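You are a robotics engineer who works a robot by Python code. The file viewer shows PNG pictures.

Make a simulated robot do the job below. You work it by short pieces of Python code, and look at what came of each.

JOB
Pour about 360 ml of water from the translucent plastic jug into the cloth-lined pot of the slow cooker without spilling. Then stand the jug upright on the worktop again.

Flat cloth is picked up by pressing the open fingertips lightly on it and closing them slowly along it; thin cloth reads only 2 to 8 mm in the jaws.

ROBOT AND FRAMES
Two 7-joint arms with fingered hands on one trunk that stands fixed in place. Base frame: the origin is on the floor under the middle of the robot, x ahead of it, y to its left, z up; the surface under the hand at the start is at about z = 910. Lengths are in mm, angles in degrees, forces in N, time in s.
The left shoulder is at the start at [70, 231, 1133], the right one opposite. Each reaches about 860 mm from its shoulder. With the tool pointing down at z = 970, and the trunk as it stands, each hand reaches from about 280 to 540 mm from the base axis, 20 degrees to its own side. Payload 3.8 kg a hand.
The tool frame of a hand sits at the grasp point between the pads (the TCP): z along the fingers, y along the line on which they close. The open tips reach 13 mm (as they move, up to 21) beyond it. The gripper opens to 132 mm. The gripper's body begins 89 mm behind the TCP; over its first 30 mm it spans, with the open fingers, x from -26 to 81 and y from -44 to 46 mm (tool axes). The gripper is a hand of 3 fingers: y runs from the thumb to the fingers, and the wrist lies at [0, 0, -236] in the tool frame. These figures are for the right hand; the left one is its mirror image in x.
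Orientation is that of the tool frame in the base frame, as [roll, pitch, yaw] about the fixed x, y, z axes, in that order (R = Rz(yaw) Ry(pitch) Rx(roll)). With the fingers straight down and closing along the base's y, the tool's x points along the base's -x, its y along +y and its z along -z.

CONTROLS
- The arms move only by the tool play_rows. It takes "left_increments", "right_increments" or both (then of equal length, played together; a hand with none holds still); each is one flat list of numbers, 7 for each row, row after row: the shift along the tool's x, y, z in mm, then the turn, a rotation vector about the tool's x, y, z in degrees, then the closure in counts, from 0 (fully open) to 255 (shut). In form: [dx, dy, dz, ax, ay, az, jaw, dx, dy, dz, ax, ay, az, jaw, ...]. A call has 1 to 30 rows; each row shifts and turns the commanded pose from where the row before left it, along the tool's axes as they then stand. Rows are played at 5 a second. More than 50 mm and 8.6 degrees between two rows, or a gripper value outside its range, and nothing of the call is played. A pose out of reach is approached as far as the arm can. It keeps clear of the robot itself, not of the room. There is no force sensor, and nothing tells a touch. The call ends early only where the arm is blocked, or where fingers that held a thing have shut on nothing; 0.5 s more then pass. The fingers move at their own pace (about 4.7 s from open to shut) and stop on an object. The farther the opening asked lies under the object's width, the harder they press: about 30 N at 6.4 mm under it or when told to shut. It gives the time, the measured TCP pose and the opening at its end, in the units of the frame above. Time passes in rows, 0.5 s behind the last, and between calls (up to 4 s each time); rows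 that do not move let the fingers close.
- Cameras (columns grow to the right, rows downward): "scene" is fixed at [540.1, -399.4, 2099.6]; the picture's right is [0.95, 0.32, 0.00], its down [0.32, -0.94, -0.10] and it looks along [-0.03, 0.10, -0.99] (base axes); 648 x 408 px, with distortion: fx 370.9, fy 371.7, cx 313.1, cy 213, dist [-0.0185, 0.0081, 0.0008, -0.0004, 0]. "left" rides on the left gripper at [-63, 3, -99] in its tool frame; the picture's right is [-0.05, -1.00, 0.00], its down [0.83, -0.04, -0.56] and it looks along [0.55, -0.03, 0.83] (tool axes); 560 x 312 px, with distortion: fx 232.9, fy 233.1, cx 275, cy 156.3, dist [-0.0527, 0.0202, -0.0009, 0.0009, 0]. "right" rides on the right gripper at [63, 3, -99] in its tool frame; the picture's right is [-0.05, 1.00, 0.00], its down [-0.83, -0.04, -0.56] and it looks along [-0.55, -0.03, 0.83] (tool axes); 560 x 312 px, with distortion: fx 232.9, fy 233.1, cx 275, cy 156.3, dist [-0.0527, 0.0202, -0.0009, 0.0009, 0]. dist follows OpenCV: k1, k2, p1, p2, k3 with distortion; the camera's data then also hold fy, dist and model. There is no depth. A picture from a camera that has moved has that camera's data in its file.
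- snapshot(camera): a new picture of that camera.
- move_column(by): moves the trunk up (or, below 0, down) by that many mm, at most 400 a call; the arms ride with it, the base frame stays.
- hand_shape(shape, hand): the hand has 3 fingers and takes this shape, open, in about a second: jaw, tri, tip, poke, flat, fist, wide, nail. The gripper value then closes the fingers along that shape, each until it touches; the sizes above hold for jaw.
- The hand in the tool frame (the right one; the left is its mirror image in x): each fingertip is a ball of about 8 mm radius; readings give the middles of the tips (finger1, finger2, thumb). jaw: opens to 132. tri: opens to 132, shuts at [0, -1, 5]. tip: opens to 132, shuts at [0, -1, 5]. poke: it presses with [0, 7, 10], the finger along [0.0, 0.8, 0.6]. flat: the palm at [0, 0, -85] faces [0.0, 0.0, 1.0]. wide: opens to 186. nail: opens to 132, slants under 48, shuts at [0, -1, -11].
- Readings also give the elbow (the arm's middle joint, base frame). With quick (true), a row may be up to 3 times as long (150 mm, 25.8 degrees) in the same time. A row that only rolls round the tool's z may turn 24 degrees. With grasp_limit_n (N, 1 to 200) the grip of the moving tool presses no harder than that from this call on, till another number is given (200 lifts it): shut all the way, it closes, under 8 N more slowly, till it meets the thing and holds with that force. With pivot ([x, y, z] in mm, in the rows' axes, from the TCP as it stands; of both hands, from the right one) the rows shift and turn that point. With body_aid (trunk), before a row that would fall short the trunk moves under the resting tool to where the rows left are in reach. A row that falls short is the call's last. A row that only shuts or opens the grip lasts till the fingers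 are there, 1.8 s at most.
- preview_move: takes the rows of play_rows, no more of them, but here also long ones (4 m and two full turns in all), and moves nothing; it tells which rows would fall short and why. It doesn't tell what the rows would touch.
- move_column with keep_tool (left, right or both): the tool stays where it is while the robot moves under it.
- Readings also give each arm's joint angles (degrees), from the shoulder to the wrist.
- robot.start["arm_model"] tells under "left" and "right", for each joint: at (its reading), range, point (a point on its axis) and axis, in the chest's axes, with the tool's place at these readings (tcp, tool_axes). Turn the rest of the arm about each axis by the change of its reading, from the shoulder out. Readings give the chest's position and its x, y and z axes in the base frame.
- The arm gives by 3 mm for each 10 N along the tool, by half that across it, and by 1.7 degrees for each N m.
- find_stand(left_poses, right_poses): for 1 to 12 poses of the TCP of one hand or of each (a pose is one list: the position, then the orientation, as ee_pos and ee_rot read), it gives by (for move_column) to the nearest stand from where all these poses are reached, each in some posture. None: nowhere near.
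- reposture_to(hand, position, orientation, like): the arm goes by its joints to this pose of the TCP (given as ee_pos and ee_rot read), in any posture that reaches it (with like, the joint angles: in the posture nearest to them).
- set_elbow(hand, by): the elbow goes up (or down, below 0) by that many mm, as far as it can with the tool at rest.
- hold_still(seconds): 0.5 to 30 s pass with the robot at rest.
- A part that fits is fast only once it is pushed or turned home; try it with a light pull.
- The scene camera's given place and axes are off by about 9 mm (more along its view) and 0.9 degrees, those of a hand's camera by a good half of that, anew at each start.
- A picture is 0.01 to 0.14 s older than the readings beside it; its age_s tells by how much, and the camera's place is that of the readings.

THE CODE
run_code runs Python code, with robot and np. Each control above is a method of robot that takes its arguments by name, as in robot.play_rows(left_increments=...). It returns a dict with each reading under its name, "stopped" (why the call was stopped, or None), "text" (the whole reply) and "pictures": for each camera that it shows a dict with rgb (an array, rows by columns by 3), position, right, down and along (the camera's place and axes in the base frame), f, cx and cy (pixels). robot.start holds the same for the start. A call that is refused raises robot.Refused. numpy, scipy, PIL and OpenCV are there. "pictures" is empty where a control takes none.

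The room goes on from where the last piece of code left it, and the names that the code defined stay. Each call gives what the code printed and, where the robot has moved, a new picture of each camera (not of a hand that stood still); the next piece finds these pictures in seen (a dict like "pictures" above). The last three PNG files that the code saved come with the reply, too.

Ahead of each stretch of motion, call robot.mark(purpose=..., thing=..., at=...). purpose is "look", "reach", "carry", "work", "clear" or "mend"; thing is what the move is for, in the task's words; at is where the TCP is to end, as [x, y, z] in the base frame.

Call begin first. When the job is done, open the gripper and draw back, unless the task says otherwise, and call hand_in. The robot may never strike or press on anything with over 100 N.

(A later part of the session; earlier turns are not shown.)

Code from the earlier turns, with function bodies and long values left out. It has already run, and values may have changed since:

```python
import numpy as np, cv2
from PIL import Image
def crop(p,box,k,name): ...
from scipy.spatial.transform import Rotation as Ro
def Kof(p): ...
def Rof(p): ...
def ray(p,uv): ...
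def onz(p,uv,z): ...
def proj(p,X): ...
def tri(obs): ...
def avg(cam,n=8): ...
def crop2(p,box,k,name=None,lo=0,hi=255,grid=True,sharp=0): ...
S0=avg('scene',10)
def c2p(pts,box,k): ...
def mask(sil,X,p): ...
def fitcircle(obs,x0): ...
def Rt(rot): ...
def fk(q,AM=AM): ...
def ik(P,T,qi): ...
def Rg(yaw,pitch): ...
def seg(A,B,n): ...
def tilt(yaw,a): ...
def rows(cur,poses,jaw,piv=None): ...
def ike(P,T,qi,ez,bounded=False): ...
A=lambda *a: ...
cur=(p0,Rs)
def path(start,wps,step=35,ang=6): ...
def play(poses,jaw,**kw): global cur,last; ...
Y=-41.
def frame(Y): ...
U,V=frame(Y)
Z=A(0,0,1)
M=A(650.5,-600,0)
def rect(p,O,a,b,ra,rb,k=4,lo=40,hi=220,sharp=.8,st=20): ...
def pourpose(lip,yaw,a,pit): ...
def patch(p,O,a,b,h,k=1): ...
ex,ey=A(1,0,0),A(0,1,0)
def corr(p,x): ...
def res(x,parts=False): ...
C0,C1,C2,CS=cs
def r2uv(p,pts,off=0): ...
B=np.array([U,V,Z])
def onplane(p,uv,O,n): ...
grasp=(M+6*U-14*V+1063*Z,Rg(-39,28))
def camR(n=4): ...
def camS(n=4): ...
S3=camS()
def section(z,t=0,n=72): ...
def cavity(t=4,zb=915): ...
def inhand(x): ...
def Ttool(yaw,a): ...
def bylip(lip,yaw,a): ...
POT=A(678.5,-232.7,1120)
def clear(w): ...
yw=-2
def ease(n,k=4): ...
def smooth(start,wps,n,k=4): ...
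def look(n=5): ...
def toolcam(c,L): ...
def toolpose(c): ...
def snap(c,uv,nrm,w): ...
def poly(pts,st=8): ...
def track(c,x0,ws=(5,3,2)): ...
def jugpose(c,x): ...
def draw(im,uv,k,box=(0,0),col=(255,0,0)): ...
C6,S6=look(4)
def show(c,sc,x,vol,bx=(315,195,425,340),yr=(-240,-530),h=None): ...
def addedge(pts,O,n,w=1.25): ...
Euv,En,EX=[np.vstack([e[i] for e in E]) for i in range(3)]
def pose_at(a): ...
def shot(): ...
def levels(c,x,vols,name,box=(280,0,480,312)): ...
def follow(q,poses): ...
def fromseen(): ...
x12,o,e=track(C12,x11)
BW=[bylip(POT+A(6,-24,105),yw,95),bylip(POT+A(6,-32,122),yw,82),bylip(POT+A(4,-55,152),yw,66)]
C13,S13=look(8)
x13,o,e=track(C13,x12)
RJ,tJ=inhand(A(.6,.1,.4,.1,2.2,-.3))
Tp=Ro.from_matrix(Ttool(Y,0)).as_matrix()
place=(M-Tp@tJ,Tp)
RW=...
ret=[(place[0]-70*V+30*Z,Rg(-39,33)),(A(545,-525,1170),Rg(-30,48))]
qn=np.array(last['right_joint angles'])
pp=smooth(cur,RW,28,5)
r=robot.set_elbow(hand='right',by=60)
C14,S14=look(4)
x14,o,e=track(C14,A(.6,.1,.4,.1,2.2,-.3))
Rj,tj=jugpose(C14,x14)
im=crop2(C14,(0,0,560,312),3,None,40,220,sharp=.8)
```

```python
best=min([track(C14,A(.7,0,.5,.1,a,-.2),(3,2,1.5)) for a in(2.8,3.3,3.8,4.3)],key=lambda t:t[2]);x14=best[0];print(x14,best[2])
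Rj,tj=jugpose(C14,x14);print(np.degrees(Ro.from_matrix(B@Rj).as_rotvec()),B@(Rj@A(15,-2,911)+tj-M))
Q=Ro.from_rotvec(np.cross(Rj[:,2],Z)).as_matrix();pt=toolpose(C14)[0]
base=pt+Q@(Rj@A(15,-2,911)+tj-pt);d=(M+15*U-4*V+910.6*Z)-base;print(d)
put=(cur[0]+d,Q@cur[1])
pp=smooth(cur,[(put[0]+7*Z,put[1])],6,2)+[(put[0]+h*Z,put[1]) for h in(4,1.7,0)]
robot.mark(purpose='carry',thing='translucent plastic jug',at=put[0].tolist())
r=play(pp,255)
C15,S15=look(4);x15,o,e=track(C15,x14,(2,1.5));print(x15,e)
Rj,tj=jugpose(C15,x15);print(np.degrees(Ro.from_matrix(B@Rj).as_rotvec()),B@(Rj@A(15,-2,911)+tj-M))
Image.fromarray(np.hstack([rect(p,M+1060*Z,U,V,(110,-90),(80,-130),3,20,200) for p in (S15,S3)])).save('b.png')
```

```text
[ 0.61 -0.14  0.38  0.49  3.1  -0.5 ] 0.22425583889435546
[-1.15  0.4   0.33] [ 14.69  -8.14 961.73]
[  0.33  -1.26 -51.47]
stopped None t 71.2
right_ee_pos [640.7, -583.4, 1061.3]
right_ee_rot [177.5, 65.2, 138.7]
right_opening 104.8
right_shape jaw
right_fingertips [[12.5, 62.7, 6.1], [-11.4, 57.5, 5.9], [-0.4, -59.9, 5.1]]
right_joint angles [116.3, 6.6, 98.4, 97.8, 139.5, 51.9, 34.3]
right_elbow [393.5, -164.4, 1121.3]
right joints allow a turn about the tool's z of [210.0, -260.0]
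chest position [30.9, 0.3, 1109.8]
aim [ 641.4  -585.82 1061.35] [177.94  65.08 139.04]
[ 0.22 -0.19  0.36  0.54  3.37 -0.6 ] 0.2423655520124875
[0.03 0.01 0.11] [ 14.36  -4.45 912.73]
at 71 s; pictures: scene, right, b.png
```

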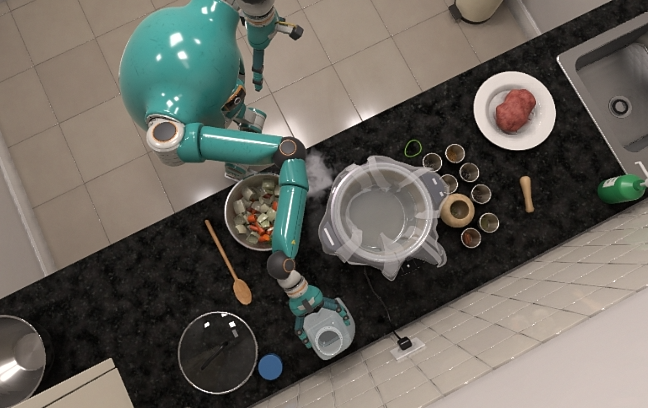

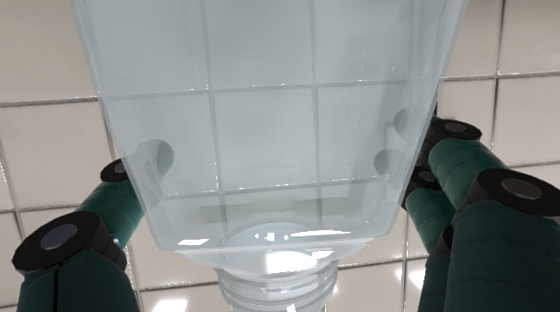

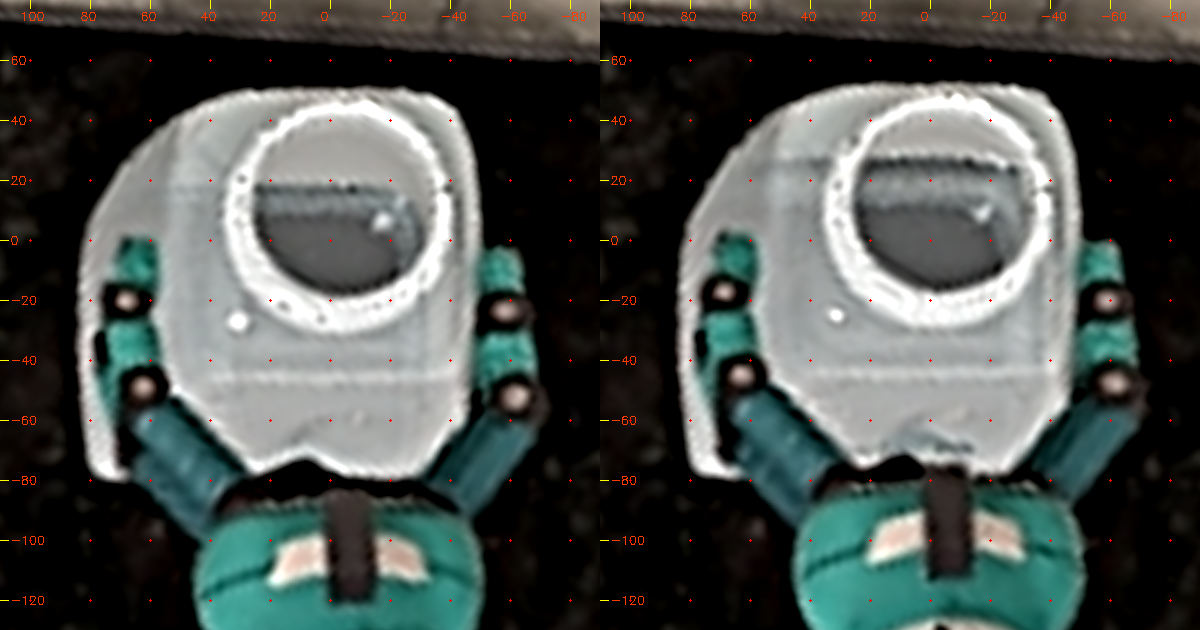

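```python
put2=(put[0]-1.4*Z,put[1])
ret=[(put[0]-68*V+30*Z,Rg(-39,31)),(A(525,-515,1135),Rg(-30,50))]
print(robot.preview_move(right_increments=rows(cur,ret,0))['text'])
robot.mark(purpose='clear',thing='translucent plastic jug',at=ret[-1][0].tolist())
r=play([put2]*4,[255,255,0,0])
if r['right_opening']>129:
    r=play(smooth(cur,ret,13,3),0)
C16,S16=look(8)
Image.fromarray(np.hstack([rect(p,M+h*Z,U,V,(100,-70),(80,-90),4,70,200) for p,h in ((C1,957.2),(C16,928))])).save('a.png')
Image.fromarray(np.hstack([rect(p,M-54*V,U,Z,(110,-80),(1170,890),3) for p in (C1,C16)])).save('b.png')
d=np.dstack([S0['f32'].mean(2),S16['f32'].mean(2),S16['f32'].mean(2)])
crop2({'f32':d,'rgb':d},(170,120,520,400),4,'c.png',0,180)
```

```text
every row is in reach
right fingertips at the last pose, as now bent (base frame): [[551.0, -456.0, 1122.0], [564.0, -469.0, 1138.0], [497.0, -567.0, 1130.0]]
stopped None t 72.9
right_ee_pos [640.4, -584.6, 1059.0]
right_ee_rot [177.1, 65.1, 138.3]
right_opening 131.5
right_shape jaw
right_fingertips [[12.3, 74.5, 4.7], [-11.2, 72.4, 4.7], [1.0, -74.5, 3.8]]
right_joint angles [116.0, 6.7, 98.6, 97.7, 139.9, 51.9, 34.3]
right_elbow [393.0, -166.8, 1120.5]
right joints allow a turn about the tool's z of [210.0, -260.0]
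chest position [30.9, 0.2, 1109.7]
aim [ 641.4  -585.82 1059.95] [177.94  65.08 139.04]
stopped None t 75.9
right_ee_pos [522.8, -512.7, 1132.8]
right_ee_rot [179.7, 39.6, 149.7]
right_opening 131.4
right_shape jaw
right_fingertips [[12.3, 74.5, 4.7], [-12.3, 74.4, 4.5], [1.0, -74.5, 3.8]]
right_joint angles [136.8, 9.4, 90.6, 105.7, 99.8, 81.7, 30.9]
right_elbow [365.5, -149.1, 1240.2]
right joints allow a turn about the tool's z of [140.0, -210.0]
chest position [30.8, 0.7, 1107.0]
aim [ 525. -515. 1135.] [-180.   40.  150.]
at 76 s; pictures: scene, right, a.png, b.png, c.png
```

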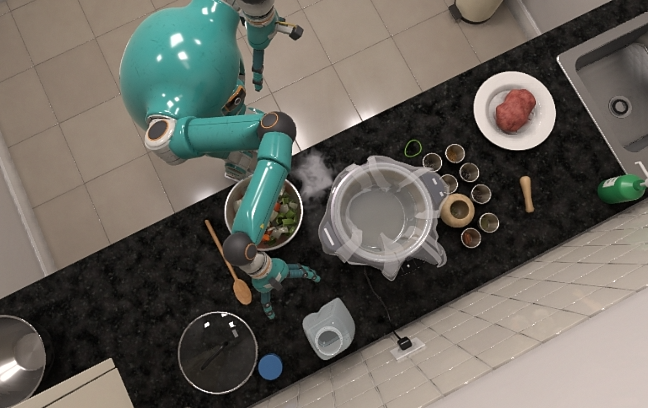

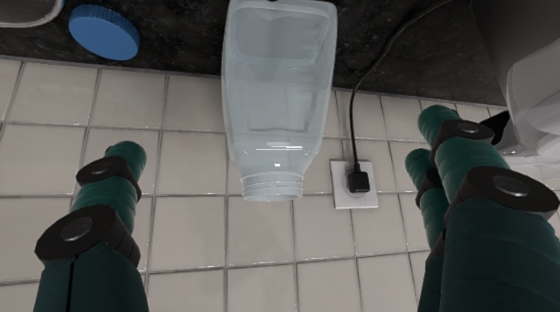

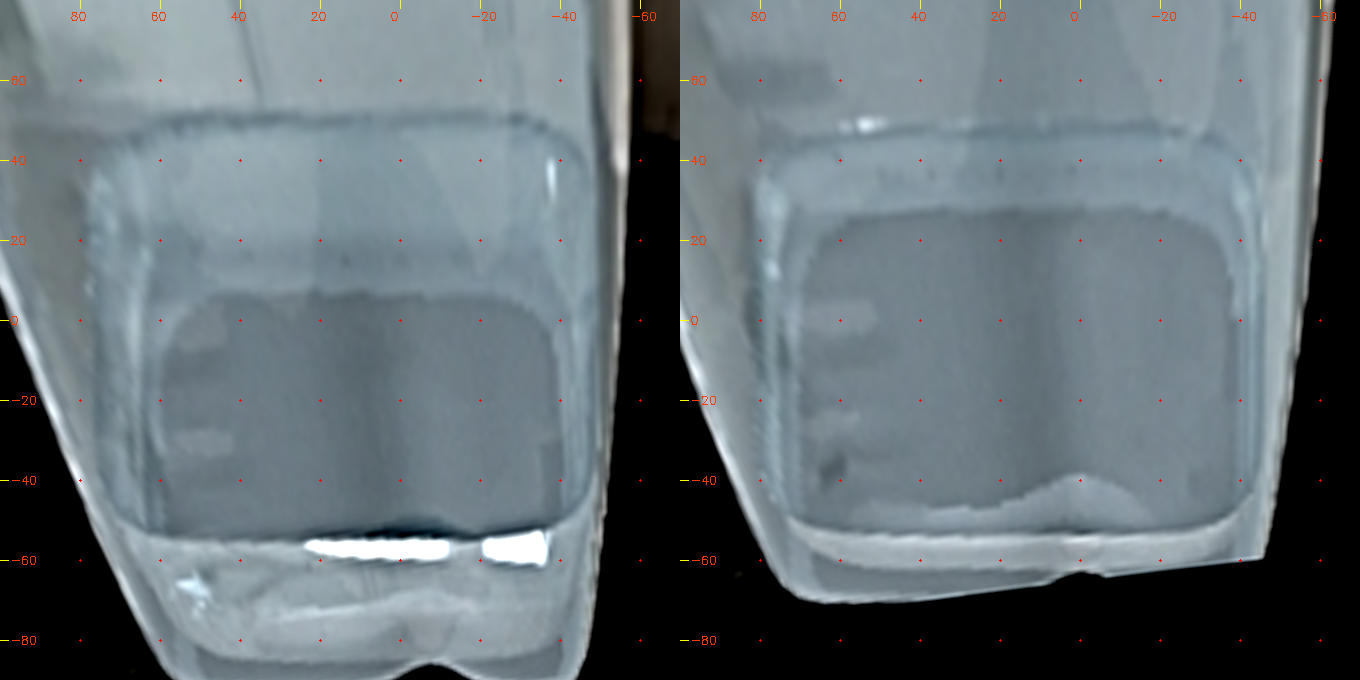

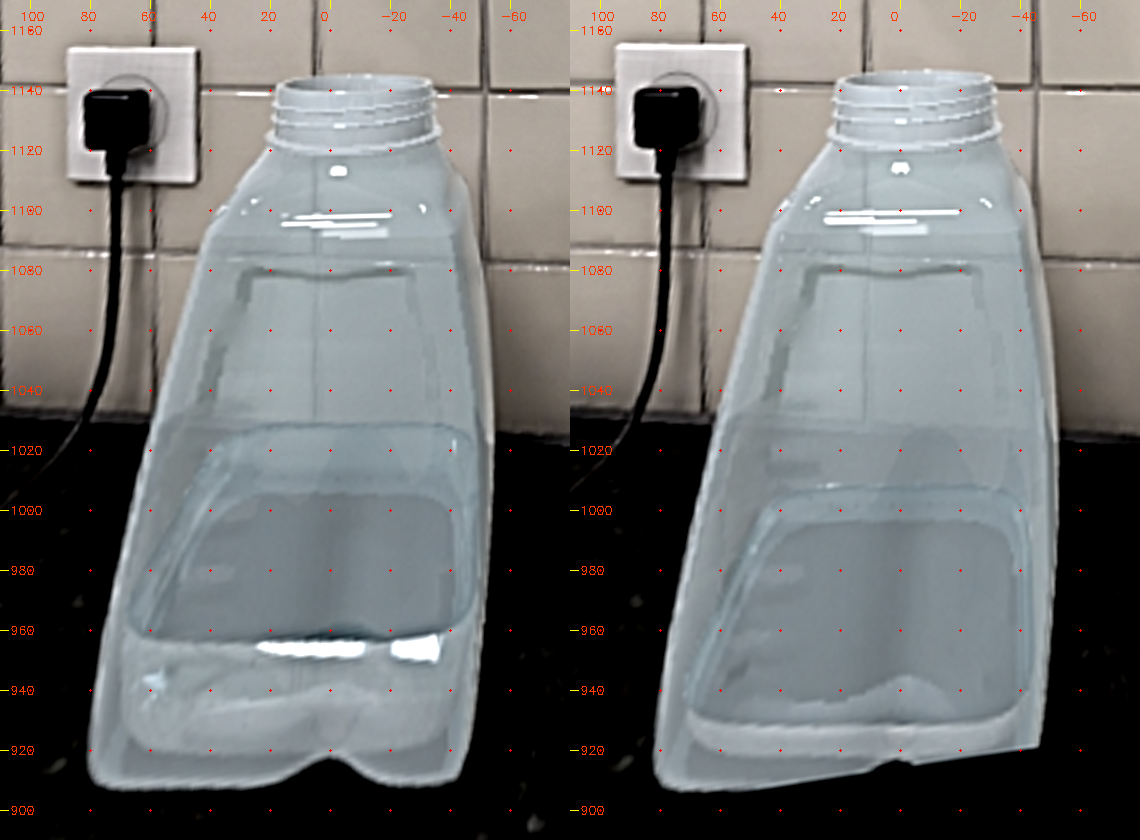

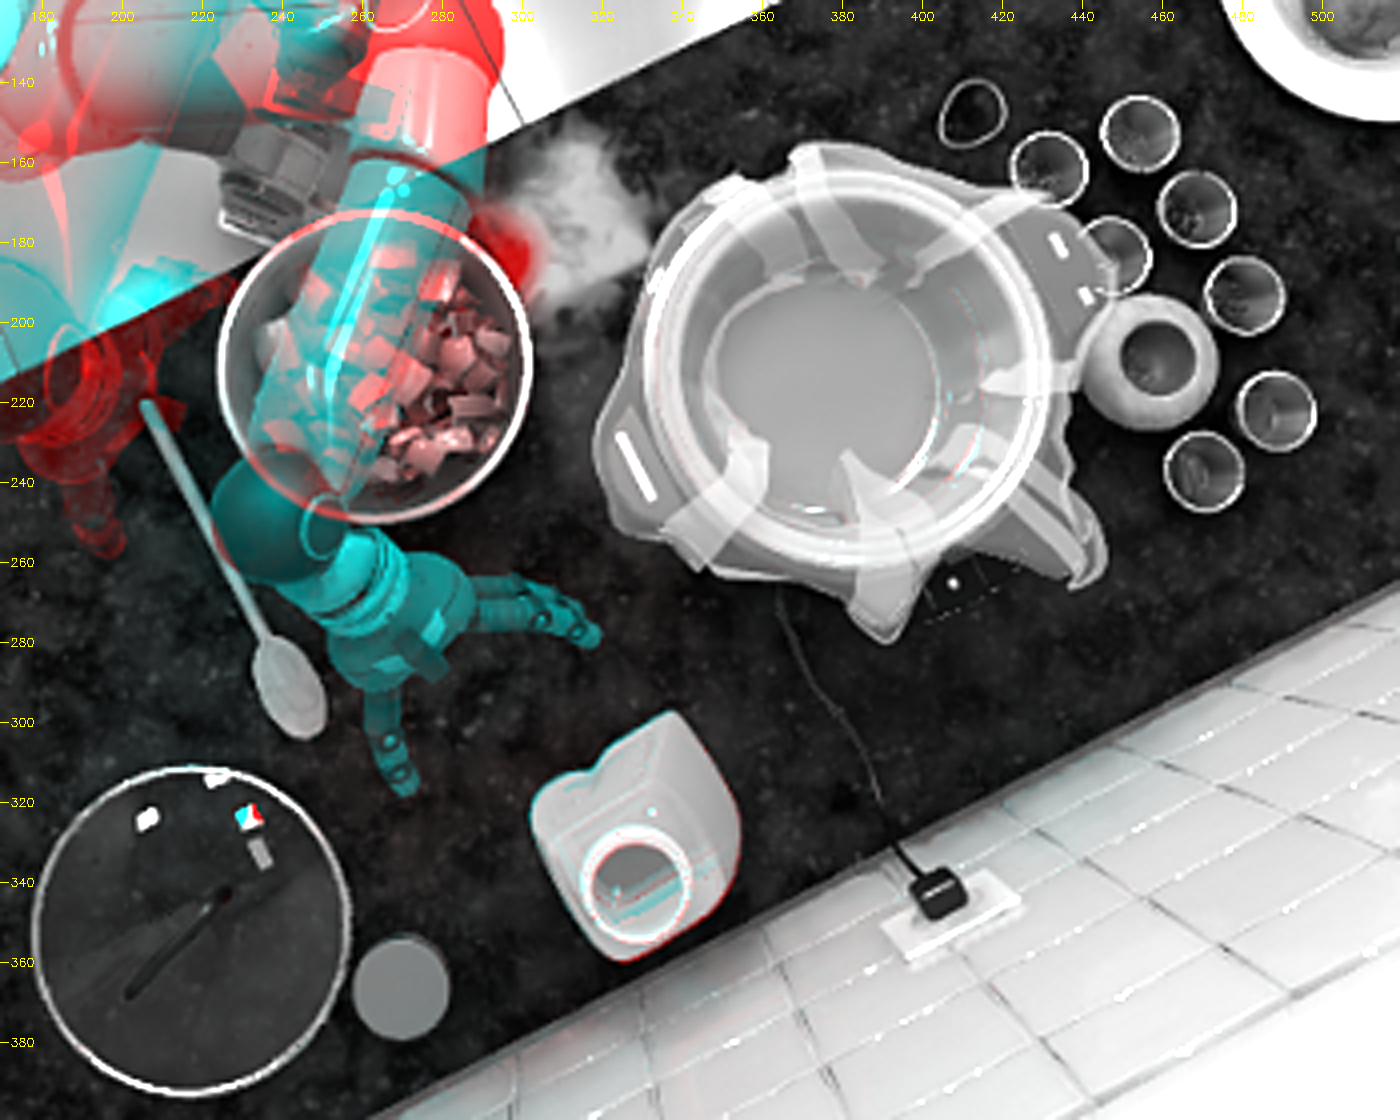

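Request:
hand_in()

```text
Handed in.
```

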